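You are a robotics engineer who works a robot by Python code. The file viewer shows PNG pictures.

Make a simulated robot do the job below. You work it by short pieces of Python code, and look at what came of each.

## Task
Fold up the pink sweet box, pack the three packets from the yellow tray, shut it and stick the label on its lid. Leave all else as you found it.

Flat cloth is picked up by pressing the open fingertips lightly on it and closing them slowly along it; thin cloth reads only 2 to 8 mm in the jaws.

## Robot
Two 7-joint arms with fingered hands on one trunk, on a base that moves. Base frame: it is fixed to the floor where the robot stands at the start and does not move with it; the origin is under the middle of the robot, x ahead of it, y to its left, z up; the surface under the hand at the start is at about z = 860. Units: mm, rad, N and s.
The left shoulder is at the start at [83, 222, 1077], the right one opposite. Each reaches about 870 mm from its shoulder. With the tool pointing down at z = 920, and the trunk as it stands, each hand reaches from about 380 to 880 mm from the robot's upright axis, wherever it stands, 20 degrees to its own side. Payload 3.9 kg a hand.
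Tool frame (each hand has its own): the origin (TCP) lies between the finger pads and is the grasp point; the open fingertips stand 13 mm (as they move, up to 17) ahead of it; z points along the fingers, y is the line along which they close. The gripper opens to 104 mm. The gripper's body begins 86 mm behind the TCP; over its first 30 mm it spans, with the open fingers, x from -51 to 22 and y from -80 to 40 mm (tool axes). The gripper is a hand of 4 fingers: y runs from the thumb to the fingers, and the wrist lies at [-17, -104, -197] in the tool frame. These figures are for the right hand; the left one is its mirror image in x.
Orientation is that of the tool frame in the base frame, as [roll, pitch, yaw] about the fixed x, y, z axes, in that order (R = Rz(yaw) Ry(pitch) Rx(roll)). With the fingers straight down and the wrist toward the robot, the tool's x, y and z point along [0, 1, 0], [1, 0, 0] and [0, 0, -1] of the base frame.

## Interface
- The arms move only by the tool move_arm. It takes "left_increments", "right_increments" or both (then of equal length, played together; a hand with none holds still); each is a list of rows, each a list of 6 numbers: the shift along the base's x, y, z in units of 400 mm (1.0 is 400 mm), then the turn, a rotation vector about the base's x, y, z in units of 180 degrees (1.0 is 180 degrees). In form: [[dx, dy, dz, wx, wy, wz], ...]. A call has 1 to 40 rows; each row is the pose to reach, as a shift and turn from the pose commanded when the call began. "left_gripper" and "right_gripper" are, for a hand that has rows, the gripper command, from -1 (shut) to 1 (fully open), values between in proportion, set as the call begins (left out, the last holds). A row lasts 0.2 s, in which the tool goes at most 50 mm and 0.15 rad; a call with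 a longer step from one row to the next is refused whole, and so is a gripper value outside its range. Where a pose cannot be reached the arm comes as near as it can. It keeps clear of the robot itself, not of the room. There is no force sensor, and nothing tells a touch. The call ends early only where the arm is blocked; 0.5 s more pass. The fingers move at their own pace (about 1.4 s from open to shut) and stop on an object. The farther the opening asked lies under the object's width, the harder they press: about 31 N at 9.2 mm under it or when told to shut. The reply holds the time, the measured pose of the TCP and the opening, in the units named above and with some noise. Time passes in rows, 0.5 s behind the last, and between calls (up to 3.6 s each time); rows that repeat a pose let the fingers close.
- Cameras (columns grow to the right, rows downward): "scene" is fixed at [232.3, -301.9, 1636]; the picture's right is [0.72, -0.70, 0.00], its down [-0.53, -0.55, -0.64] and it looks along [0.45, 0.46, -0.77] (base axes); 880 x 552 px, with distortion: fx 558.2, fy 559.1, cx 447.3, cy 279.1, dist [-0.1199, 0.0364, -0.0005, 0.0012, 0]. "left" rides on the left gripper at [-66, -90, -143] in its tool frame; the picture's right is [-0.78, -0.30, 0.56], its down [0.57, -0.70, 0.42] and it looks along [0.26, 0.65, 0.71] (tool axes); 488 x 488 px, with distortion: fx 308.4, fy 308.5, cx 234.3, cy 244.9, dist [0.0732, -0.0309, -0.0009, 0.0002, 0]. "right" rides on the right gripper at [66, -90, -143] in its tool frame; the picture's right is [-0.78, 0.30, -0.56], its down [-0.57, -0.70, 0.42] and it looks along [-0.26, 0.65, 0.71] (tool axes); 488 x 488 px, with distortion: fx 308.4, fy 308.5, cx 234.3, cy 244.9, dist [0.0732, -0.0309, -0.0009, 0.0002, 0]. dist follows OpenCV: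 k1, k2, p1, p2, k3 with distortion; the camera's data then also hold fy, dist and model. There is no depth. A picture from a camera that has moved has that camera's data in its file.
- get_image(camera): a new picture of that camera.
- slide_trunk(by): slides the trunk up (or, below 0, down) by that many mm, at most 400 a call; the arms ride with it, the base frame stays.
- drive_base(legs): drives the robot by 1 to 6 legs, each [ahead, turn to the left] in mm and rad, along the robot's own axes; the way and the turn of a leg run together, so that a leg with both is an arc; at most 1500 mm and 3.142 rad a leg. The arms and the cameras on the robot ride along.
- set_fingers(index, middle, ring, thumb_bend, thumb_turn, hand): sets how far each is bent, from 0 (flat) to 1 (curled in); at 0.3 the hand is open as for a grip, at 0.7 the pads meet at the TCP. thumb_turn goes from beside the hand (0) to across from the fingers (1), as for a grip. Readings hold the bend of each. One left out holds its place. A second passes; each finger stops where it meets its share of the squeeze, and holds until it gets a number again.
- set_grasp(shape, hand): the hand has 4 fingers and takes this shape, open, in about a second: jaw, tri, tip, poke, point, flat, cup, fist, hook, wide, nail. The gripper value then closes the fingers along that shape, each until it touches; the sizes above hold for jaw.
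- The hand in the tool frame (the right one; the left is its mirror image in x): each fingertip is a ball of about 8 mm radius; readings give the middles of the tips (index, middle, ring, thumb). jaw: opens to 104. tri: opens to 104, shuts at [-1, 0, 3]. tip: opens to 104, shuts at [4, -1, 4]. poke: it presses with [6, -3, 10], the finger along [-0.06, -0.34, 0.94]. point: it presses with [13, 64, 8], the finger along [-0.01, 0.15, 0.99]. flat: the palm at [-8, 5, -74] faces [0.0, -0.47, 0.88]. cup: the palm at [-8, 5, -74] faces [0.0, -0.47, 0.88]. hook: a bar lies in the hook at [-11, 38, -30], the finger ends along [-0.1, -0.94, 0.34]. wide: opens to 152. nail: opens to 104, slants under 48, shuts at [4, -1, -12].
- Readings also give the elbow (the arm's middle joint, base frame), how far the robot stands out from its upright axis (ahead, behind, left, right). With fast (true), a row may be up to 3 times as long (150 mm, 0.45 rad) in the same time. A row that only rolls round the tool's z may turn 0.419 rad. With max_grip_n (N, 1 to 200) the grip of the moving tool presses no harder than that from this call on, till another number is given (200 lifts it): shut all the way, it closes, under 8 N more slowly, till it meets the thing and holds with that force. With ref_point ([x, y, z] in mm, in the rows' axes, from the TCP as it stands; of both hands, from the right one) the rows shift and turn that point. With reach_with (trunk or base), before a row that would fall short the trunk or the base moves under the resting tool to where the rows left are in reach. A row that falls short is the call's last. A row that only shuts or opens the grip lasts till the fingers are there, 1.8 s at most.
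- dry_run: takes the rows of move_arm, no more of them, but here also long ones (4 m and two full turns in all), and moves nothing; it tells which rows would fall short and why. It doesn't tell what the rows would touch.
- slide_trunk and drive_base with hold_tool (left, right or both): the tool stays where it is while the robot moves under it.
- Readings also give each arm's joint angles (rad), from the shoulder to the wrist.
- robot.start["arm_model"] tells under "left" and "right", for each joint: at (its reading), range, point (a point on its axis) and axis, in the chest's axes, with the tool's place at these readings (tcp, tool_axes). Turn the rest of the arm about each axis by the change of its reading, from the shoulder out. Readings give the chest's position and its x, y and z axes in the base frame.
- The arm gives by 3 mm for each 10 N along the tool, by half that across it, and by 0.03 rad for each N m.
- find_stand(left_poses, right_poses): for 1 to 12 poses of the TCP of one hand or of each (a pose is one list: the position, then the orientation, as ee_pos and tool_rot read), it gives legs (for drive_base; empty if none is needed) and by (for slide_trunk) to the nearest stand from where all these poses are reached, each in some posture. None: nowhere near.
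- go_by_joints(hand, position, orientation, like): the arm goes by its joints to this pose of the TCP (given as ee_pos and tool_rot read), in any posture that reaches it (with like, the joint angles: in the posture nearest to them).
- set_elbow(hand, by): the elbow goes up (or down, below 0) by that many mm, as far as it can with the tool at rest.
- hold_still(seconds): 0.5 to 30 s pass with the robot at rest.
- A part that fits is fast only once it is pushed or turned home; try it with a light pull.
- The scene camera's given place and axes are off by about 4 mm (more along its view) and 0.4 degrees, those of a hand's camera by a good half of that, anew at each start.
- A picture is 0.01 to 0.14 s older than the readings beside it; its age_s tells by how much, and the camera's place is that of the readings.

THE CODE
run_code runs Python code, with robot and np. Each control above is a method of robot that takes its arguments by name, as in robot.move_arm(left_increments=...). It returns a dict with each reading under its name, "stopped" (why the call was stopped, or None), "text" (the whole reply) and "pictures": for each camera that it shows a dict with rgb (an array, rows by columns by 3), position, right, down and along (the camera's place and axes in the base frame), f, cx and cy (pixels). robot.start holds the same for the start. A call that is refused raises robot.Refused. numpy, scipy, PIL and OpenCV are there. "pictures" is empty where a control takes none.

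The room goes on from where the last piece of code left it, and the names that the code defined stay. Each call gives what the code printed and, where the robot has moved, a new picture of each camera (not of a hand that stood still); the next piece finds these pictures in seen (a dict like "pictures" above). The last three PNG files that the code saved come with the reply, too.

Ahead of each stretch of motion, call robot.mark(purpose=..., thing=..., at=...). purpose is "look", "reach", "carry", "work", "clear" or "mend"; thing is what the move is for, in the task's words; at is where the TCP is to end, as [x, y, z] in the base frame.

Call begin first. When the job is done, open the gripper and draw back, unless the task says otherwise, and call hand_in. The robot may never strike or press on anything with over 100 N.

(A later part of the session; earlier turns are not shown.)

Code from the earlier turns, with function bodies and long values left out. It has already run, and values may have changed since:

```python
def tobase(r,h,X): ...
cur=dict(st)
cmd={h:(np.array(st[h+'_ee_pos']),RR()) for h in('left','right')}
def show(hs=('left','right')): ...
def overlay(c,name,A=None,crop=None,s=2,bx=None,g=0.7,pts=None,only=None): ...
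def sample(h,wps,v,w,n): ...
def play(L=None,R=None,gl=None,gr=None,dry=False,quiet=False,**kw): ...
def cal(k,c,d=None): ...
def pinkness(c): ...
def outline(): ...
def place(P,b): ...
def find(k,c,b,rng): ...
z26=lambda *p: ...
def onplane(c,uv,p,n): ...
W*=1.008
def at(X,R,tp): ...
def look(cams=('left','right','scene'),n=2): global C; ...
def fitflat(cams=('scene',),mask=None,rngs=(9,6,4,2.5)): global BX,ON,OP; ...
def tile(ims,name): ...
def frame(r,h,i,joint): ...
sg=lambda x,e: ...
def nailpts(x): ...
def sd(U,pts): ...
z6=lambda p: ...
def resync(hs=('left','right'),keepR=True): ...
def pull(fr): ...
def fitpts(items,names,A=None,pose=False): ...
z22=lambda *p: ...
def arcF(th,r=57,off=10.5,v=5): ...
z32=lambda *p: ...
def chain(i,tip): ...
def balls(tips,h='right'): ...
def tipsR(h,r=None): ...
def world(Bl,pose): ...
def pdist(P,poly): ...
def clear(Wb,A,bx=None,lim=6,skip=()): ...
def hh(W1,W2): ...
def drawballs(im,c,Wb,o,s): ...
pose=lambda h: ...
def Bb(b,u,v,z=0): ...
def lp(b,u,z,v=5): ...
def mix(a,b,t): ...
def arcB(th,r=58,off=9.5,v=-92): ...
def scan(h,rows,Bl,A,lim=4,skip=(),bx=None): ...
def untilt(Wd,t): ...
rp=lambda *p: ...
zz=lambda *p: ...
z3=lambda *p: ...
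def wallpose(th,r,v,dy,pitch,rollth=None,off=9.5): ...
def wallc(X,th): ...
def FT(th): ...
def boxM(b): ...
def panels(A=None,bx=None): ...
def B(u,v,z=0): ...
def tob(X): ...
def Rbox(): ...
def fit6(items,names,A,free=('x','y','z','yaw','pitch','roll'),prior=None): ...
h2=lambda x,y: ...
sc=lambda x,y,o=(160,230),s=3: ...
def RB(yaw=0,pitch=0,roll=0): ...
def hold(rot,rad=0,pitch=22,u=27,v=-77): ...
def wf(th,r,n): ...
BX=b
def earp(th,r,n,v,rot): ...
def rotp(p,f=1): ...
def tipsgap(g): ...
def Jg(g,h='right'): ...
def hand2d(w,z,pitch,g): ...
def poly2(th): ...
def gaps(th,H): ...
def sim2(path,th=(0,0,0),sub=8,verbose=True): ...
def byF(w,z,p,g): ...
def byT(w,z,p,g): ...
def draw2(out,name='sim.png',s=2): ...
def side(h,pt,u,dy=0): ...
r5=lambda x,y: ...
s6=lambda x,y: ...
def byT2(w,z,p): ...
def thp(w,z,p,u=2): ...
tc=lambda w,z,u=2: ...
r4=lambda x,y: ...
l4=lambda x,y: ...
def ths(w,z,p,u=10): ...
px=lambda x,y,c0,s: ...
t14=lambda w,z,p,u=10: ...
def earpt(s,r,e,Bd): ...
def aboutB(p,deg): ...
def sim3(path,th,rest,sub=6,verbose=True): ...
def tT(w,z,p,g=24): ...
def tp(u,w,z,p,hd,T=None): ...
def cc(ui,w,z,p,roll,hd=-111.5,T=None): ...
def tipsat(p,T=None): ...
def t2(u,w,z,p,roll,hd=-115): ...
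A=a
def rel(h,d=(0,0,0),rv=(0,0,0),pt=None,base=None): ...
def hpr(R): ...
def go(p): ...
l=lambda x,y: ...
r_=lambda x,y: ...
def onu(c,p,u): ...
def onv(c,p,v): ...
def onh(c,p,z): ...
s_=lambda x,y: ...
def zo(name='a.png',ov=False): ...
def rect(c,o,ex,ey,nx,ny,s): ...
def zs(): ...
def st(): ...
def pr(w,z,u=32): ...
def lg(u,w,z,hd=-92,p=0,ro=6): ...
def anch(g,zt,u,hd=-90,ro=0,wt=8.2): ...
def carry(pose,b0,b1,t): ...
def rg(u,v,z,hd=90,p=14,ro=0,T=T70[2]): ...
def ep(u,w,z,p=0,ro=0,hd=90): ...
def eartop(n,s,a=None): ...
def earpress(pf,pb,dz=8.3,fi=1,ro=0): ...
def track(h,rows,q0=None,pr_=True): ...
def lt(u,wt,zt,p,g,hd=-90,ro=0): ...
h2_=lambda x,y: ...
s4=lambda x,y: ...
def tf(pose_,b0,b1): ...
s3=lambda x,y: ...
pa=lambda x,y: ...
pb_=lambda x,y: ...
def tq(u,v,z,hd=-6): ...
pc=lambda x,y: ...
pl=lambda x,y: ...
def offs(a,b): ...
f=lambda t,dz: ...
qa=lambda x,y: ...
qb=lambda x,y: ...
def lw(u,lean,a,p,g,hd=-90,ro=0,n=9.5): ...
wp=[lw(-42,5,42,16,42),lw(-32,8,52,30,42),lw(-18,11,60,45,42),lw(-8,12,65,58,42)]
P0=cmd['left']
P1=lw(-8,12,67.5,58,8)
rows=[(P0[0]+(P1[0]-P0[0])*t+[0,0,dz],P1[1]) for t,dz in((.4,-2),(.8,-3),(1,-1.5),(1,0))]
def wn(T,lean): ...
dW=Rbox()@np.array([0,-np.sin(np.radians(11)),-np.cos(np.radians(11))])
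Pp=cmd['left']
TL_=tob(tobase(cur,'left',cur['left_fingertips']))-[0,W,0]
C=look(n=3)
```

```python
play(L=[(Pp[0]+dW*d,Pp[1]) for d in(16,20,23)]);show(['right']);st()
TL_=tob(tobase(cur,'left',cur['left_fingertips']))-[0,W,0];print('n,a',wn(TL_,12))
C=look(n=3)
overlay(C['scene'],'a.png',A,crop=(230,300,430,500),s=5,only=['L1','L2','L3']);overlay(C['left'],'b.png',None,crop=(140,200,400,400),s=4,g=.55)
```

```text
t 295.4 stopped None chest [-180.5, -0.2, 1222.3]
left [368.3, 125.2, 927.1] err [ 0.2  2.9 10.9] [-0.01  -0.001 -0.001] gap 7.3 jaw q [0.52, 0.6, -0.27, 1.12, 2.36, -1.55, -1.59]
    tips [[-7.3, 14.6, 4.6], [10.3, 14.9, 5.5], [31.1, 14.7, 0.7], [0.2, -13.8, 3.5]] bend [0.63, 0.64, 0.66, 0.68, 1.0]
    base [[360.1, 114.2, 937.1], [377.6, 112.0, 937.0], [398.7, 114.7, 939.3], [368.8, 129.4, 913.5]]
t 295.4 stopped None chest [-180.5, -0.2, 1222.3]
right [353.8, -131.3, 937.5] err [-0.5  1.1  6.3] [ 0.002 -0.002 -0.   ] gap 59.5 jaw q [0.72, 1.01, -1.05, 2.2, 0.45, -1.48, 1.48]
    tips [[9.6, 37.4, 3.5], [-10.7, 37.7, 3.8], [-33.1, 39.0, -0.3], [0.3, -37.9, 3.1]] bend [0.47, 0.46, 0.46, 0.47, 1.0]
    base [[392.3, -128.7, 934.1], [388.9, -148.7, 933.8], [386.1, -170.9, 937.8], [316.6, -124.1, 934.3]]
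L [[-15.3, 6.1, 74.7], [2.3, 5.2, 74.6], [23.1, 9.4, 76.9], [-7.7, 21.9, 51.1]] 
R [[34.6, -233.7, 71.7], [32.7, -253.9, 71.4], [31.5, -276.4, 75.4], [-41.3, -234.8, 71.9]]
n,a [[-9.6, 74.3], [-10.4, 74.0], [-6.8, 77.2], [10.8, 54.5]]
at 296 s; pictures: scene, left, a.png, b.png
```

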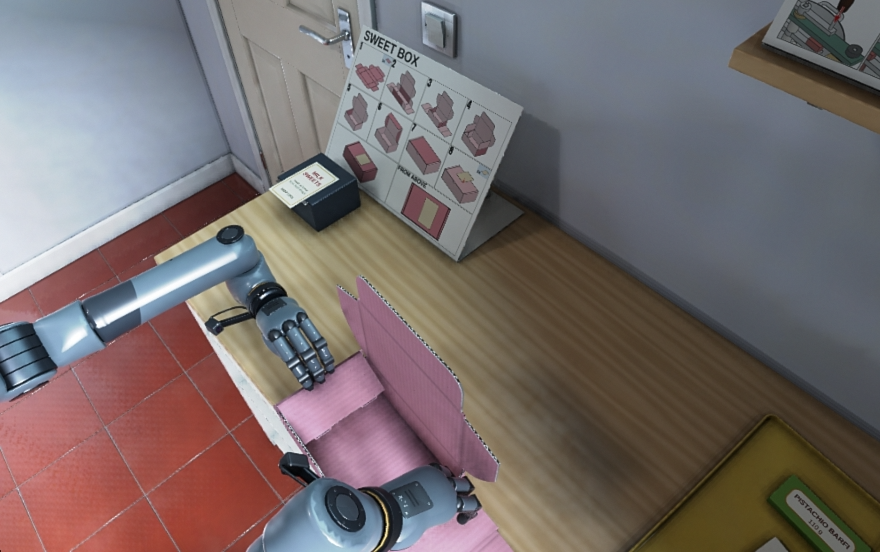

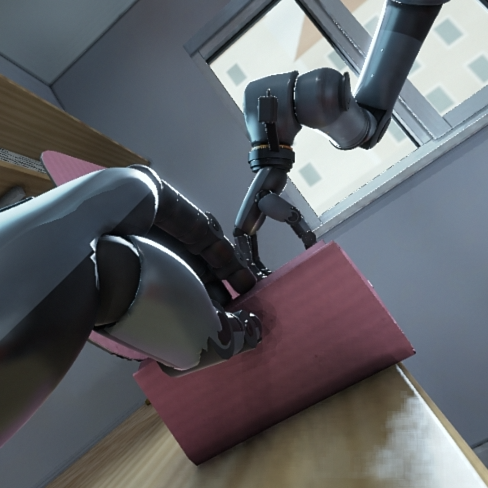

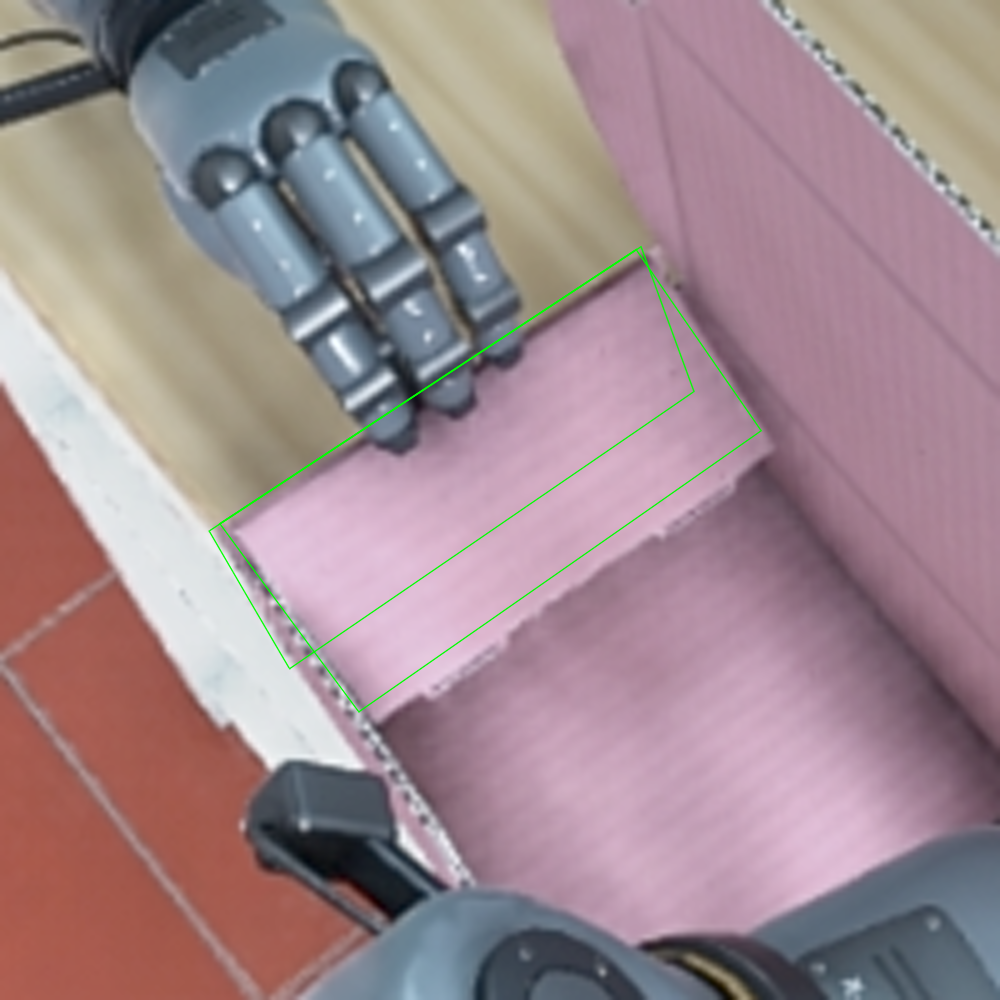

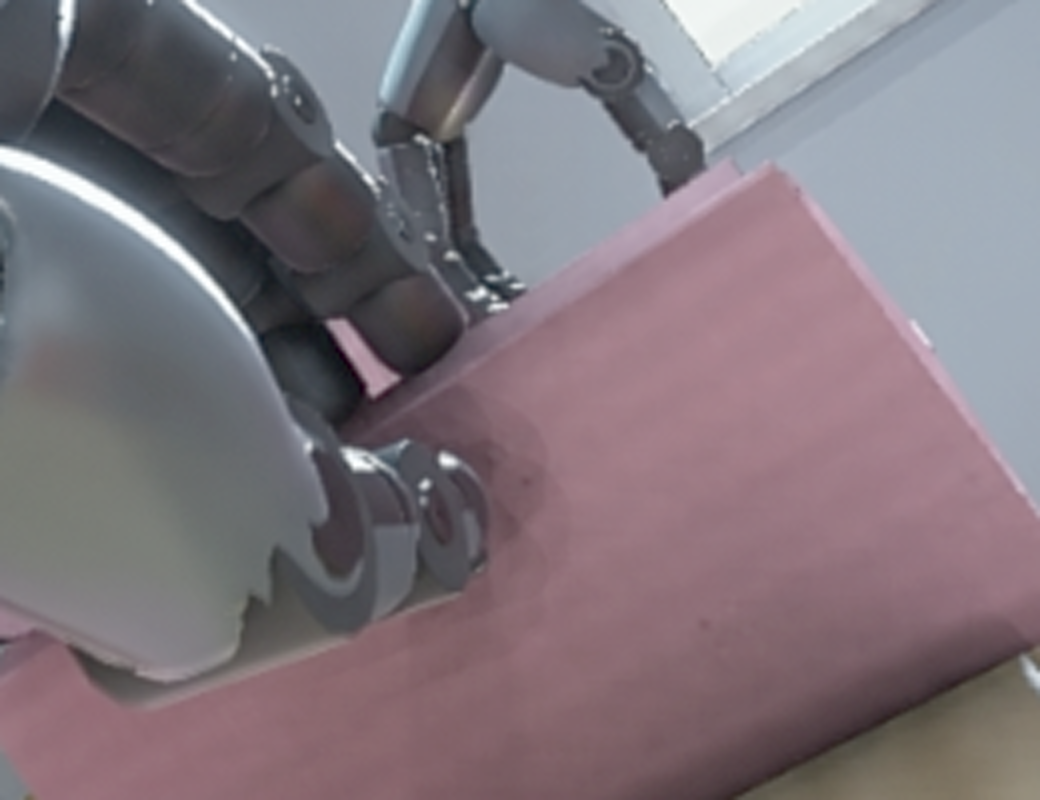

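```python
oV=Rbox()@np.array([0,1.,0])
play(L=[(Pp[0]+dW*d+oV*o,Pp[1]) for d,o in((24,2),(26,4.5),(29,6),(31,6))]);show(['right']);st()
C=look(n=3)
overlay(C['scene'],'a.png',A,crop=(230,300,430,500),s=5,only=['L1','L2','L3']);overlay(C['left'],'b.png',None,crop=(140,200,400,400),s=4,g=.55)
```

```text
t 296.9 stopped None chest [-181.0, -0.9, 1222.2]
left [368.2, 125.9, 925.0] err [-0.2 -0.9 16.6] [-0.021 -0.008 -0.007] gap 9.1 jaw q [0.53, 0.59, -0.27, 1.08, 2.36, -1.58, -1.62]
    tips [[-8.0, 16.9, 5.0], [11.6, 16.4, 5.8], [31.5, 14.5, 0.6], [0.2, -13.8, 3.5]] bend [0.61, 0.61, 0.64, 0.67, 1.0]
    base [[359.1, 113.6, 936.9], [378.6, 111.6, 936.2], [398.8, 115.5, 937.5], [368.9, 129.9, 911.4]]
t 296.9 stopped None chest [-181.0, -0.9, 1222.2]
right [353.4, -131.6, 938.5] err [-0.9  0.8  7.3] [ 0.001 -0.004 -0.   ] gap 59.3 jaw q [0.72, 1.0, -1.05, 2.2, 0.45, -1.48, 1.48]
    tips [[9.6, 37.4, 3.5], [-10.7, 37.7, 3.8], [-33.1, 39.0, -0.3], [0.3, -37.9, 3.1]] bend [0.47, 0.46, 0.46, 0.48, 1.0]
    base [[391.9, -129.0, 935.2], [388.5, -149.0, 934.9], [385.7, -171.2, 938.9], [316.2, -124.4, 935.2]]
L [[-16.3, 5.5, 74.5], [3.3, 4.9, 73.8], [23.2, 10.2, 75.1], [-7.8, 22.4, 49.0]] 
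R [[34.2, -234.1, 72.8], [32.3, -254.3, 72.5], [31.1, -276.7, 76.5], [-41.6, -235.1, 72.8]]
at 297 s; pictures: scene, left, a.png, b.png
```

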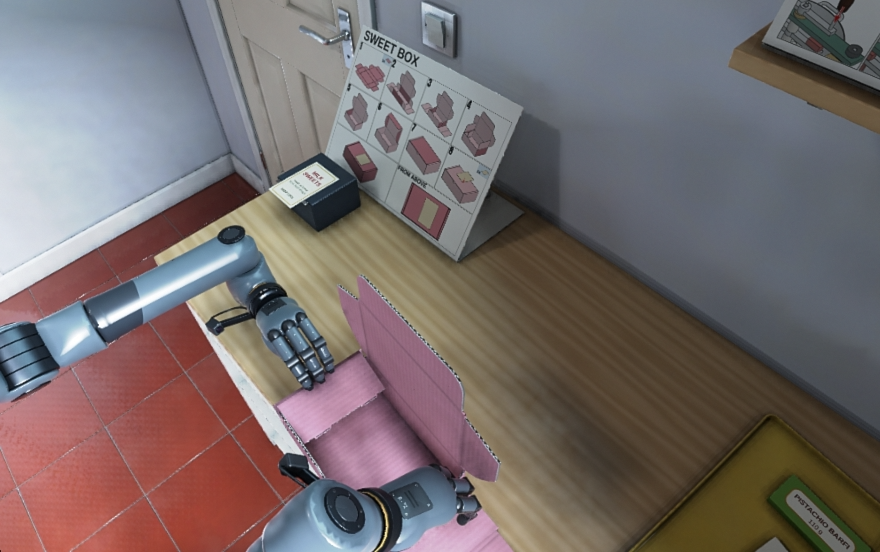

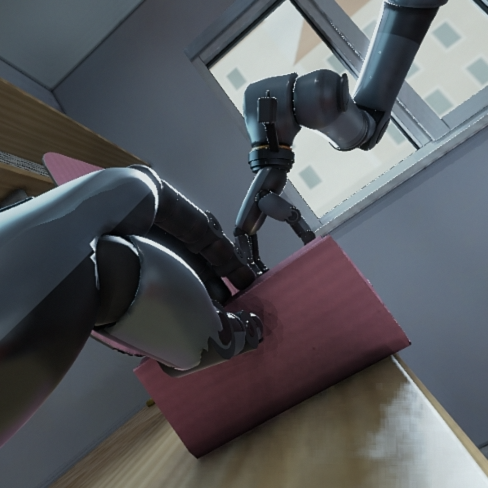

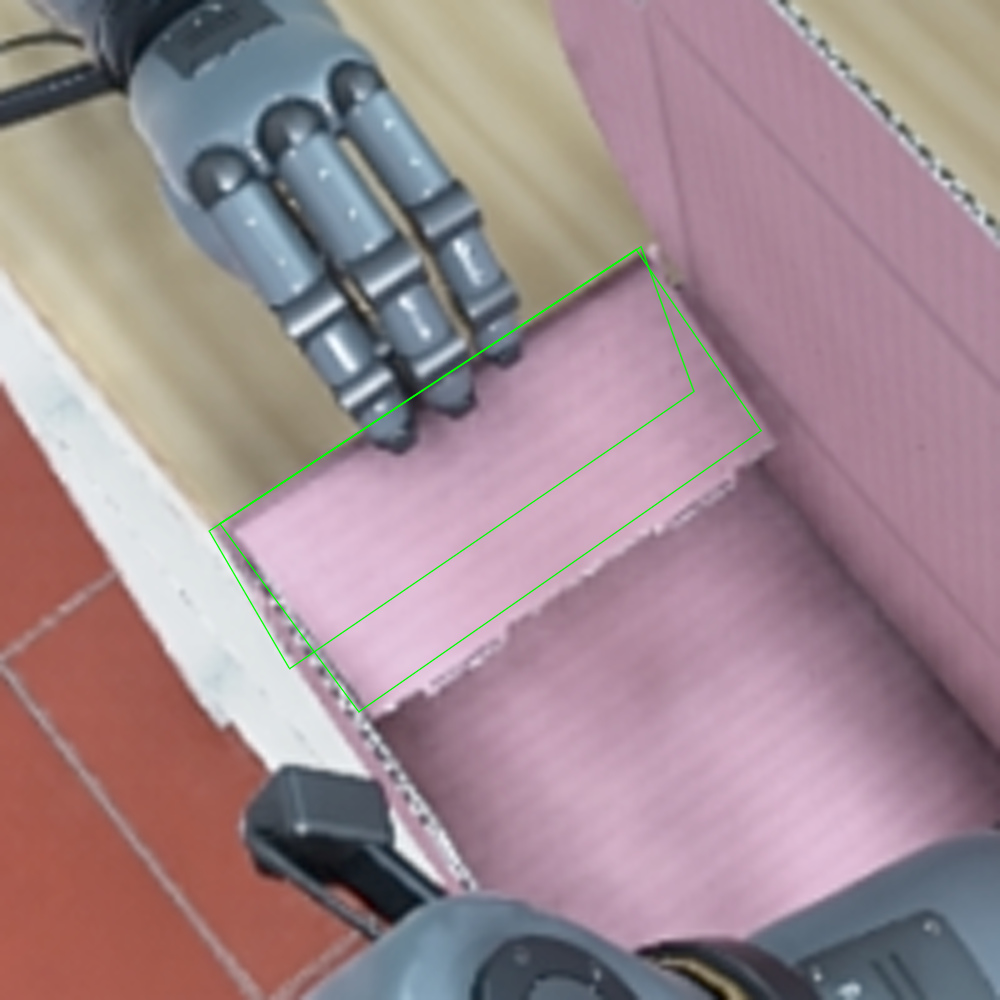

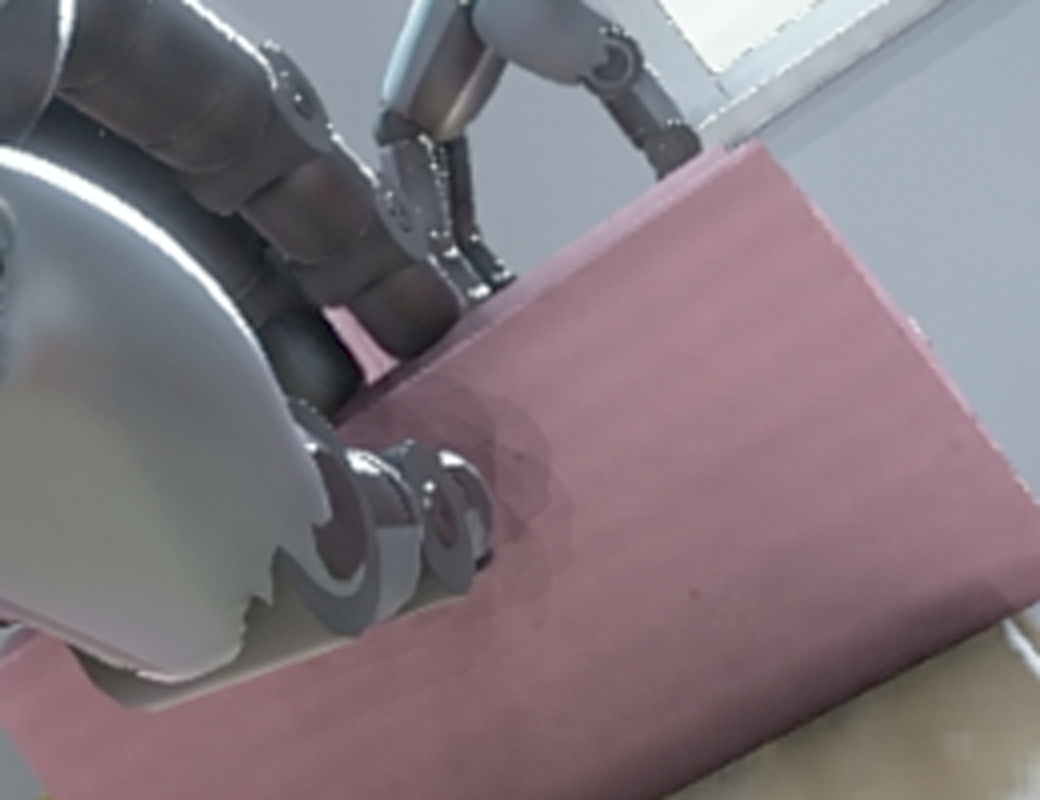

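```python
Pa=pose('left')[0];print(tob(Pa)-[0,W,0],tob(cmd['left'][0])-[0,W,0])
def lc(w,z,u=-8.): return (B(u,W+w,z),Pp[1])
play(L=[lc(18.5,53),lc(19,60),lc(23,62),lc(27.5,61),lc(27.5,59)]);show(['right']);st()
C=look(n=3);A.update(L1=71.,L2=60.,L3=55.)
overlay(C['scene'],'a.png',A,crop=(230,300,430,500),s=5,only=['L1','L2','L3']);overlay(C['left'],'b.png',None,crop=(140,200,400,400),s=4,g=.55)
```

```text
[[-8.1   18.384 62.6  ]] [[-8.    19.184 46.   ]]
t 298.4 stopped None chest [-179.6, -0.0, 1222.5]
left [368.6, 136.8, 930.9] err [-0.4  1.8  9.5] [-0.004  0.    -0.007] gap 7.6 jaw q [0.52, 0.61, -0.26, 1.11, 2.36, -1.58, -1.59]
    tips [[-7.0, 8.3, 2.8], [11.2, 9.5, 2.9], [30.3, 11.6, -0.1], [-0.6, -13.9, 3.0]] bend [0.7, 0.69, 0.67, 0.67, 1.0]
    base [[361.1, 130.6, 936.5], [379.2, 128.5, 937.5], [398.3, 128.4, 940.8], [368.4, 141.6, 917.5]]
t 298.4 stopped None chest [-179.6, -0.0, 1222.5]
right [354.4, -130.6, 938.2] err [0.1 1.8 7. ] [-0.001 -0.006  0.002] gap 59.3 jaw q [0.72, 1.01, -1.05, 2.2, 0.45, -1.48, 1.49]
    tips [[10.5, 36.8, 3.7], [-10.7, 37.7, 3.8], [-33.1, 39.0, -0.3], [-0.7, -38.5, 2.7]] bend [0.48, 0.46, 0.46, 0.47, 1.0]
    base [[392.5, -126.9, 934.7], [389.6, -147.9, 934.6], [386.8, -170.2, 938.8], [316.4, -124.4, 935.2]]
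L [[-15.6, 22.6, 74.1], [2.6, 21.7, 75.1], [21.7, 23.0, 78.4], [-9.1, 34.0, 55.1]] 
R [[34.6, -232.0, 72.3], [33.3, -253.1, 72.2], [32.1, -275.5, 76.4], [-41.4, -235.0, 72.8]]
at 299 s; pictures: scene, left, a.png, b.png
```

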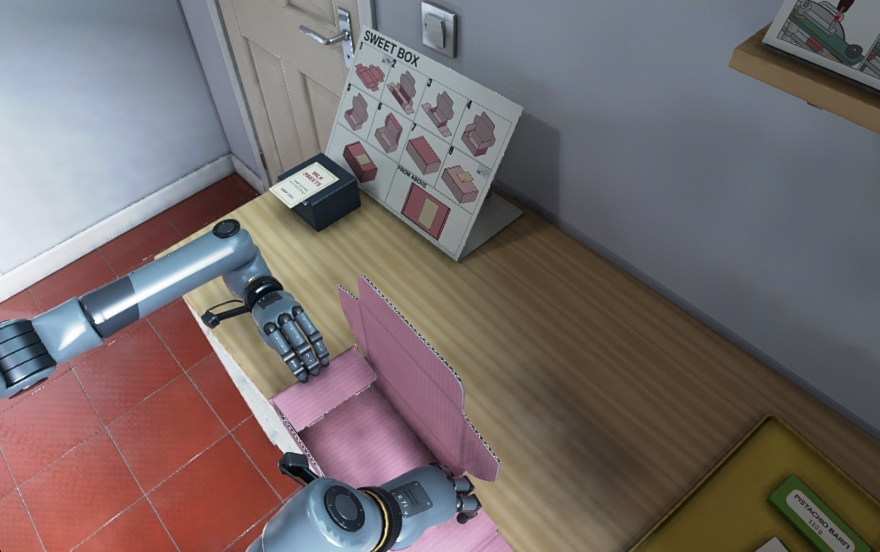

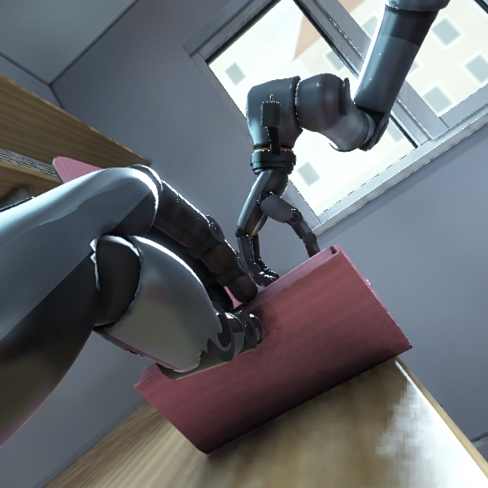

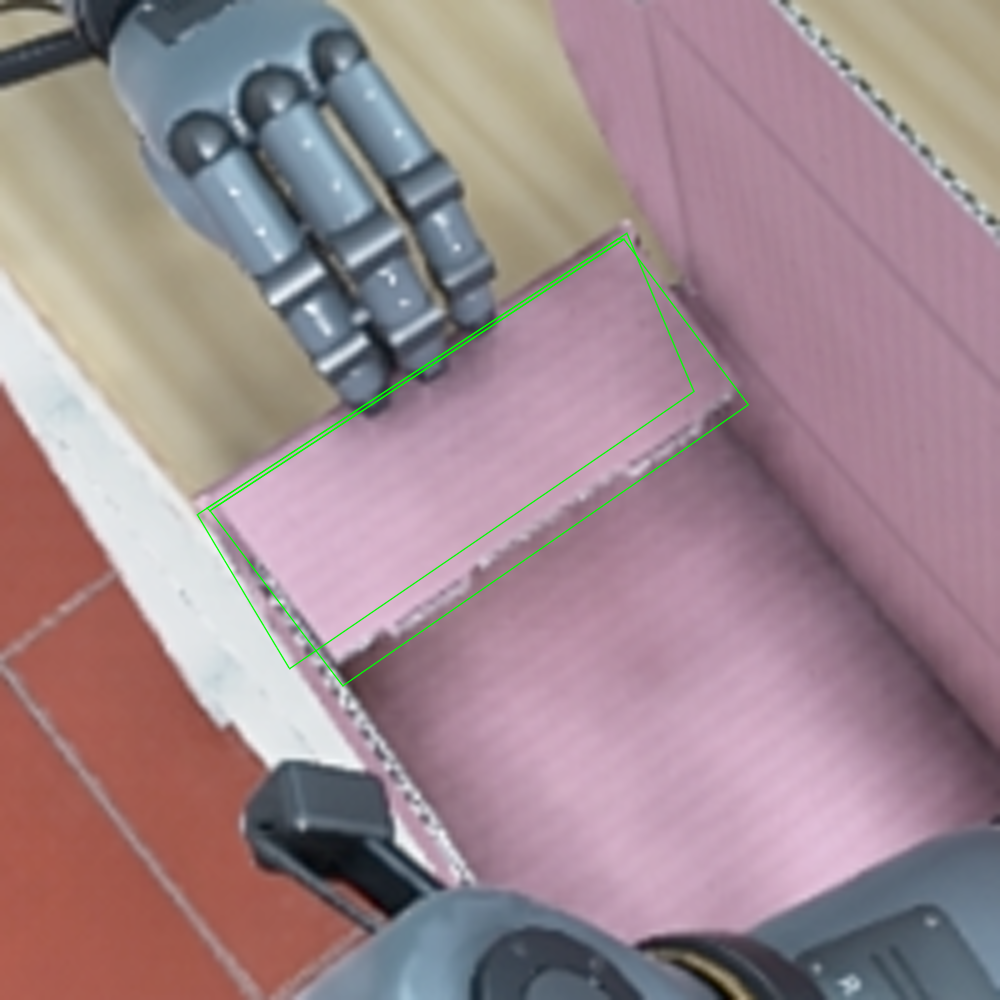

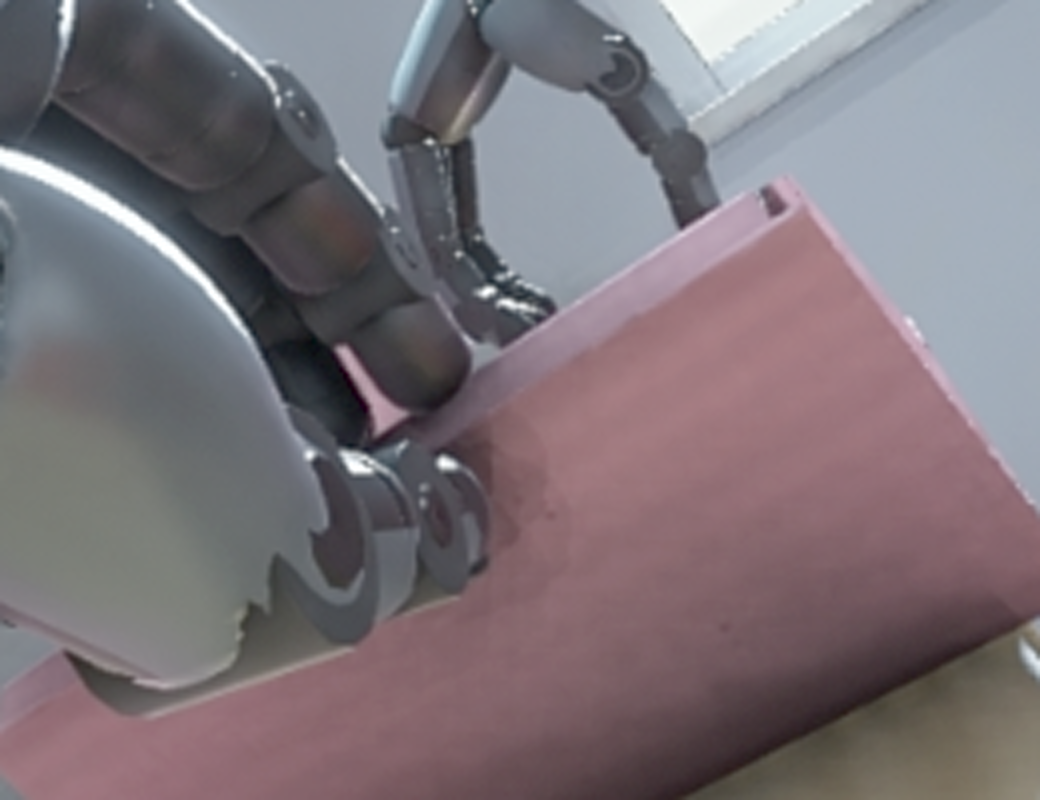

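```python
play(L=[lc(26.8,55),lc(26,51),lc(25.2,47),lc(25,45.5)]);show(['right']);st()
C=look(n=3);A.update(L1=68.,L2=100.,L3=5.)
overlay(C['scene'],'a.png',A,crop=(230,300,430,500),s=5,only=['L1','L2','L3']);overlay(C['left'],'b.png',None,crop=(140,200,400,400),s=4,g=.55)
```

```text
t 299.9 stopped None chest [-182.7, 2.1, 1221.6]
left [369.5, 139.9, 924.1] err [ 0.7  7.4 16.2] [-0.021 -0.011 -0.004] gap 8.9 jaw q [0.54, 0.59, -0.25, 1.06, 2.35, -1.6, -1.62]
    tips [[-8.0, 13.0, 5.2], [11.5, 15.8, 3.2], [30.3, 11.6, -0.1], [-0.9, -10.7, 2.2]] bend [0.65, 0.64, 0.67, 0.66, 1.0]
    base [[360.6, 129.4, 932.5], [380.0, 128.2, 936.2], [399.1, 131.7, 934.5], [369.0, 143.5, 913.8]]
t 299.9 stopped None chest [-182.7, 2.1, 1221.6]
right [352.2, -129.3, 937.3] err [-2.1  3.1  6.1] [-0.003 -0.006  0.004] gap 58.8 jaw q [0.72, 1.01, -1.05, 2.2, 0.45, -1.48, 1.48]
    tips [[9.5, 38.8, 3.5], [-10.7, 37.7, 3.8], [-33.1, 39.0, -0.3], [-1.2, -36.6, 3.1]] bend [0.47, 0.46, 0.46, 0.48, 1.0]
    base [[392.1, -126.9, 934.0], [387.4, -146.5, 933.8], [384.7, -168.8, 937.9], [316.0, -124.0, 934.0]]
L [[-16.0, 21.3, 70.1], [3.5, 21.5, 73.8], [22.3, 26.5, 72.1], [-8.6, 36.0, 51.4]] 
R [[34.2, -232.0, 71.6], [31.0, -251.9, 71.4], [29.9, -274.3, 75.5], [-41.9, -234.7, 71.6]]
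at 300 s; pictures: scene, left, a.png, b.png
```

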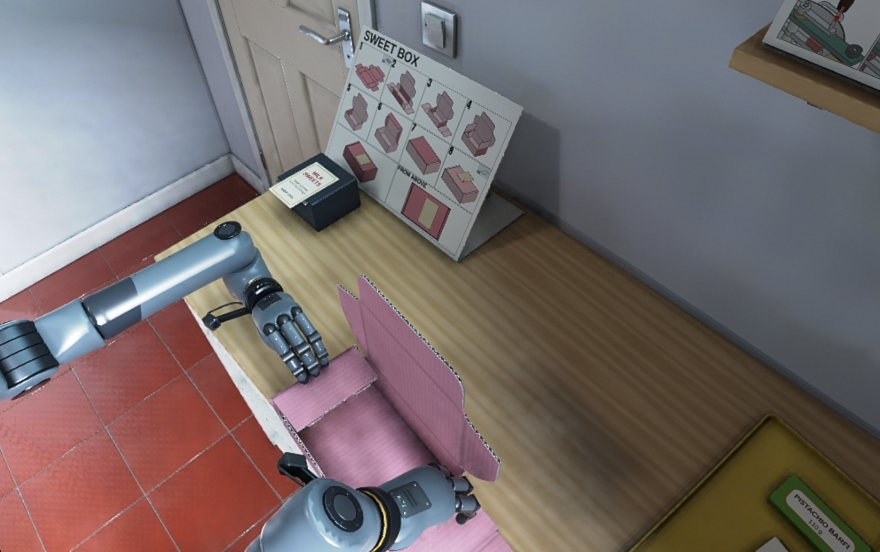

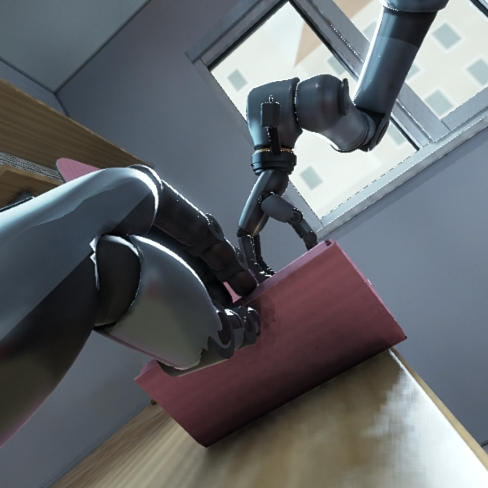

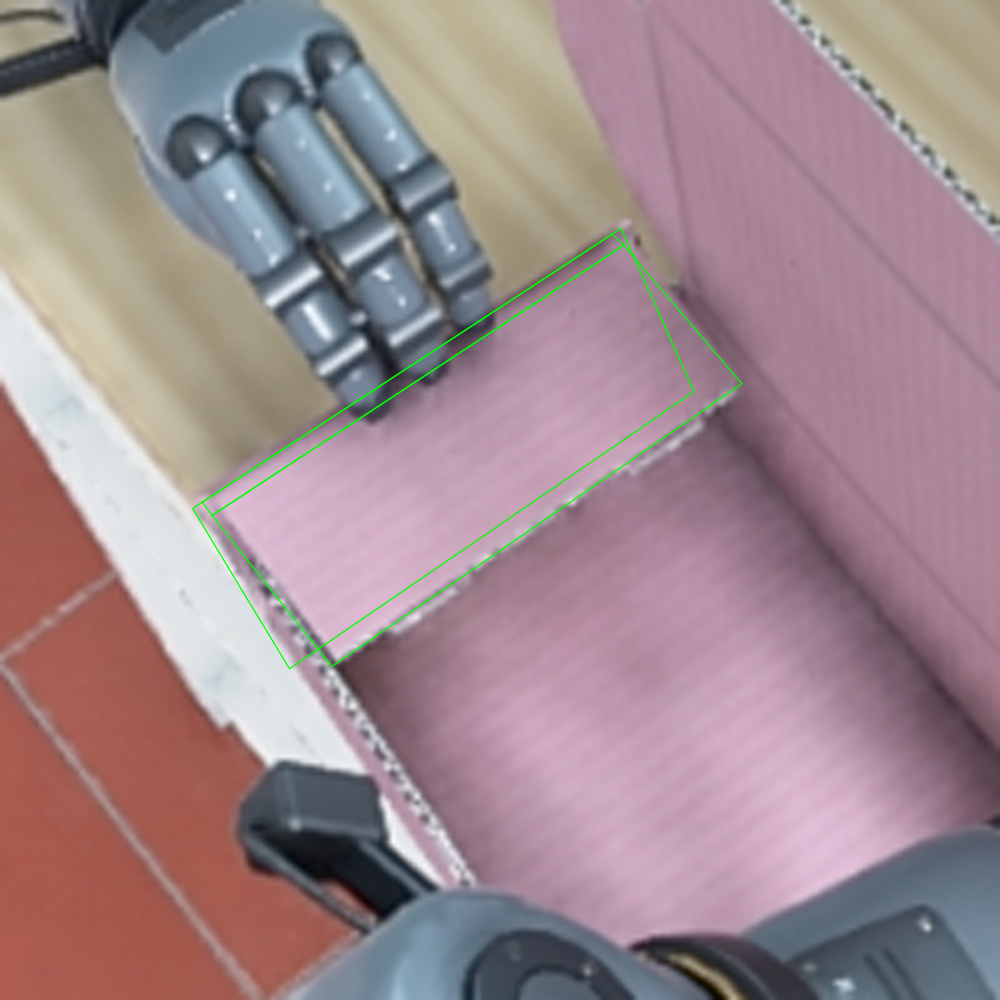

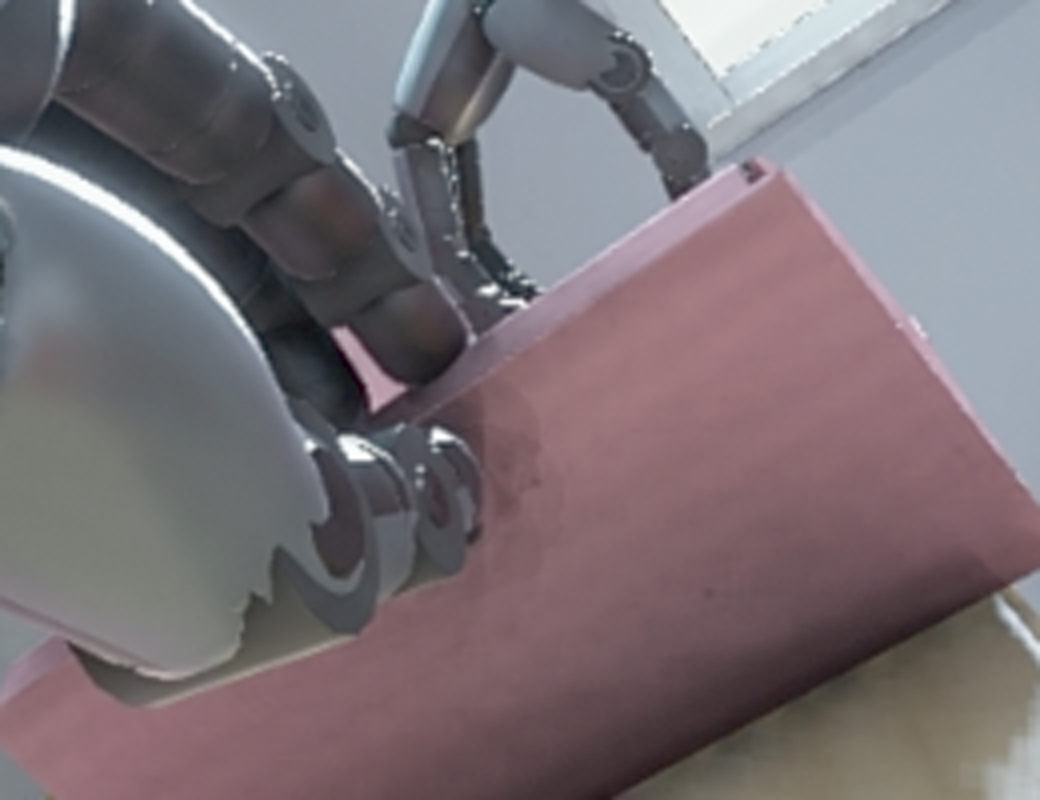

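```python
C=look(n=6);cl=C['left'];cs=C['scene']
overlay(cl,'a.png',None,crop=(290,225,360,285),s=14,g=.6)
overlay(cl,'b.png',None,crop=(120,340,240,460),s=8,g=.5)
overlay(cs,'c.png',None,crop=(320,330,400,410),s=12,g=1)
```

```text
at 300 s; pictures: a.png, b.png, c.png
```

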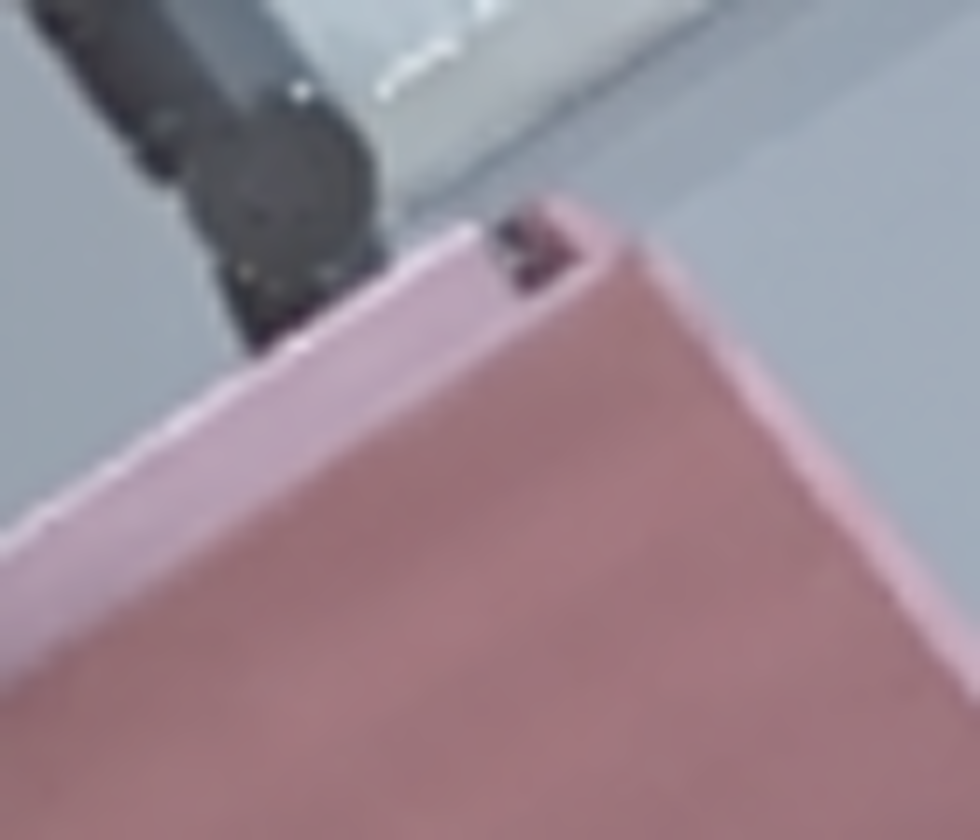

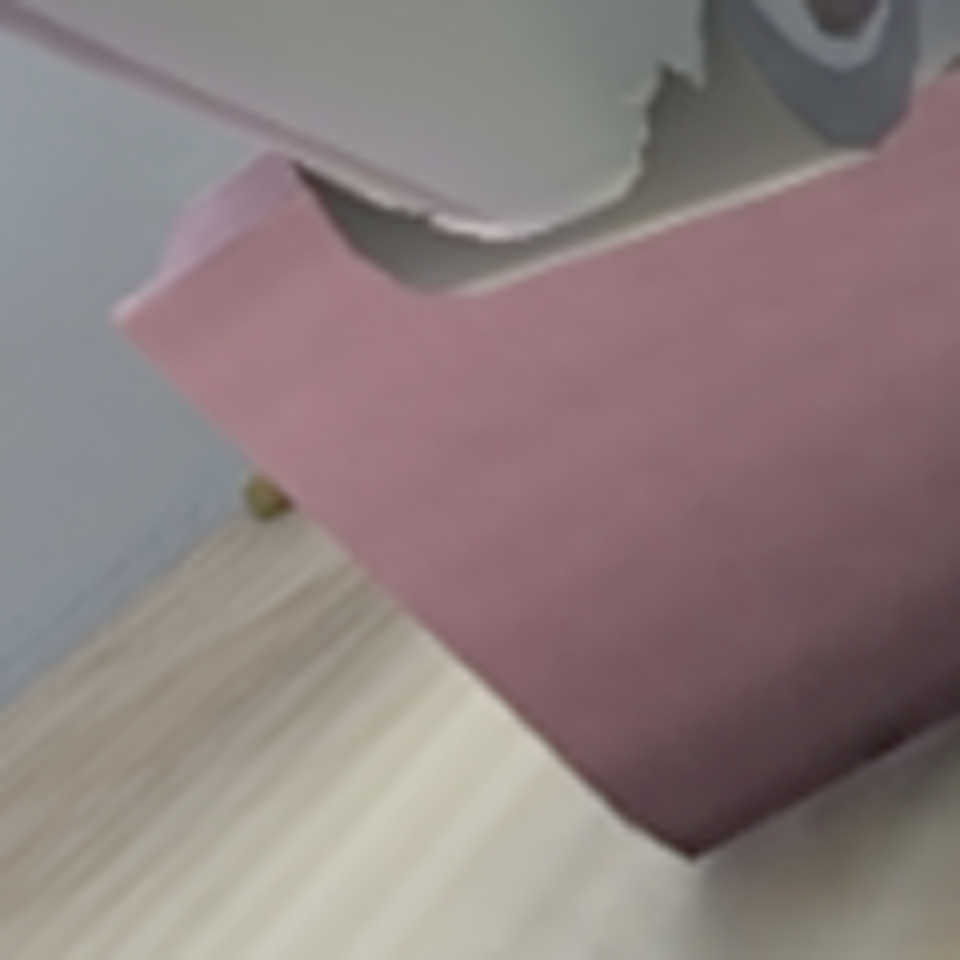

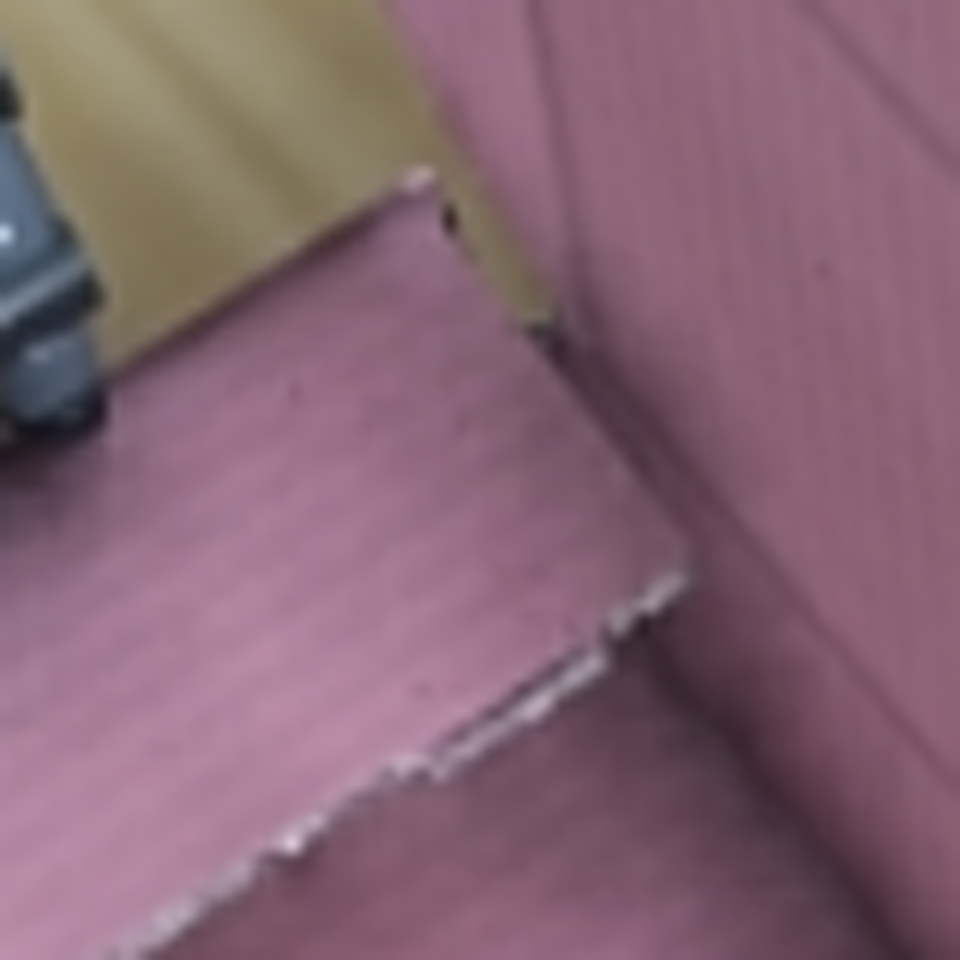

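```python
play(L=[lc(23.8,42.5),lc(22.6,39.5),lc(21.6,37)]);show(['right']);st()
C=look(n=4);cl=C['left'];cs=C['scene']
overlay(cl,'a.png',None,crop=(280,215,360,285),s=12,g=.6)
overlay(cs,'b.png',A,crop=(230,300,430,500),s=5,only=['L1','L2','L3'])
```

```text
t 300.8 stopped None chest [-182.9, 2.0, 1223.7]
left [368.1, 138.3, 921.4] err [-0.5  9.2 22. ] [-0.034 -0.018 -0.001] gap 9.5 jaw q [0.54, 0.58, -0.25, 1.03, 2.35, -1.61, -1.64]
    tips [[-8.0, 11.5, 4.4], [11.2, 14.1, 3.3], [30.3, 11.6, -0.1], [-0.5, -12.8, 2.6]] bend [0.67, 0.66, 0.67, 0.67, 1.0]
    base [[359.3, 129.3, 929.0], [378.3, 127.6, 932.2], [397.7, 130.4, 932.1], [368.2, 142.5, 909.0]]
t 300.8 stopped None chest [-182.9, 2.0, 1223.7]
right [351.5, -129.6, 937.3] err [-2.8  2.8  6.1] [-0.003 -0.006  0.002] gap 58.4 jaw q [0.72, 1.01, -1.05, 2.2, 0.45, -1.47, 1.48]
    tips [[9.5, 38.8, 3.5], [-10.7, 37.7, 3.8], [-33.1, 39.0, -0.3], [-0.5, -36.2, 3.4]] bend [0.47, 0.46, 0.46, 0.48, 1.0]
    base [[391.4, -127.2, 934.0], [386.7, -146.9, 933.8], [383.9, -169.2, 937.9], [315.8, -123.6, 933.7]]
L [[-17.3, 21.1, 66.6], [1.9, 20.8, 69.8], [21.0, 25.0, 69.7], [-9.4, 34.9, 46.6]] 
R [[33.6, -232.4, 71.6], [30.3, -252.4, 71.4], [29.2, -274.8, 75.5], [-42.1, -234.3, 71.3]]
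at 301 s; pictures: scene, left, a.png, b.png
```

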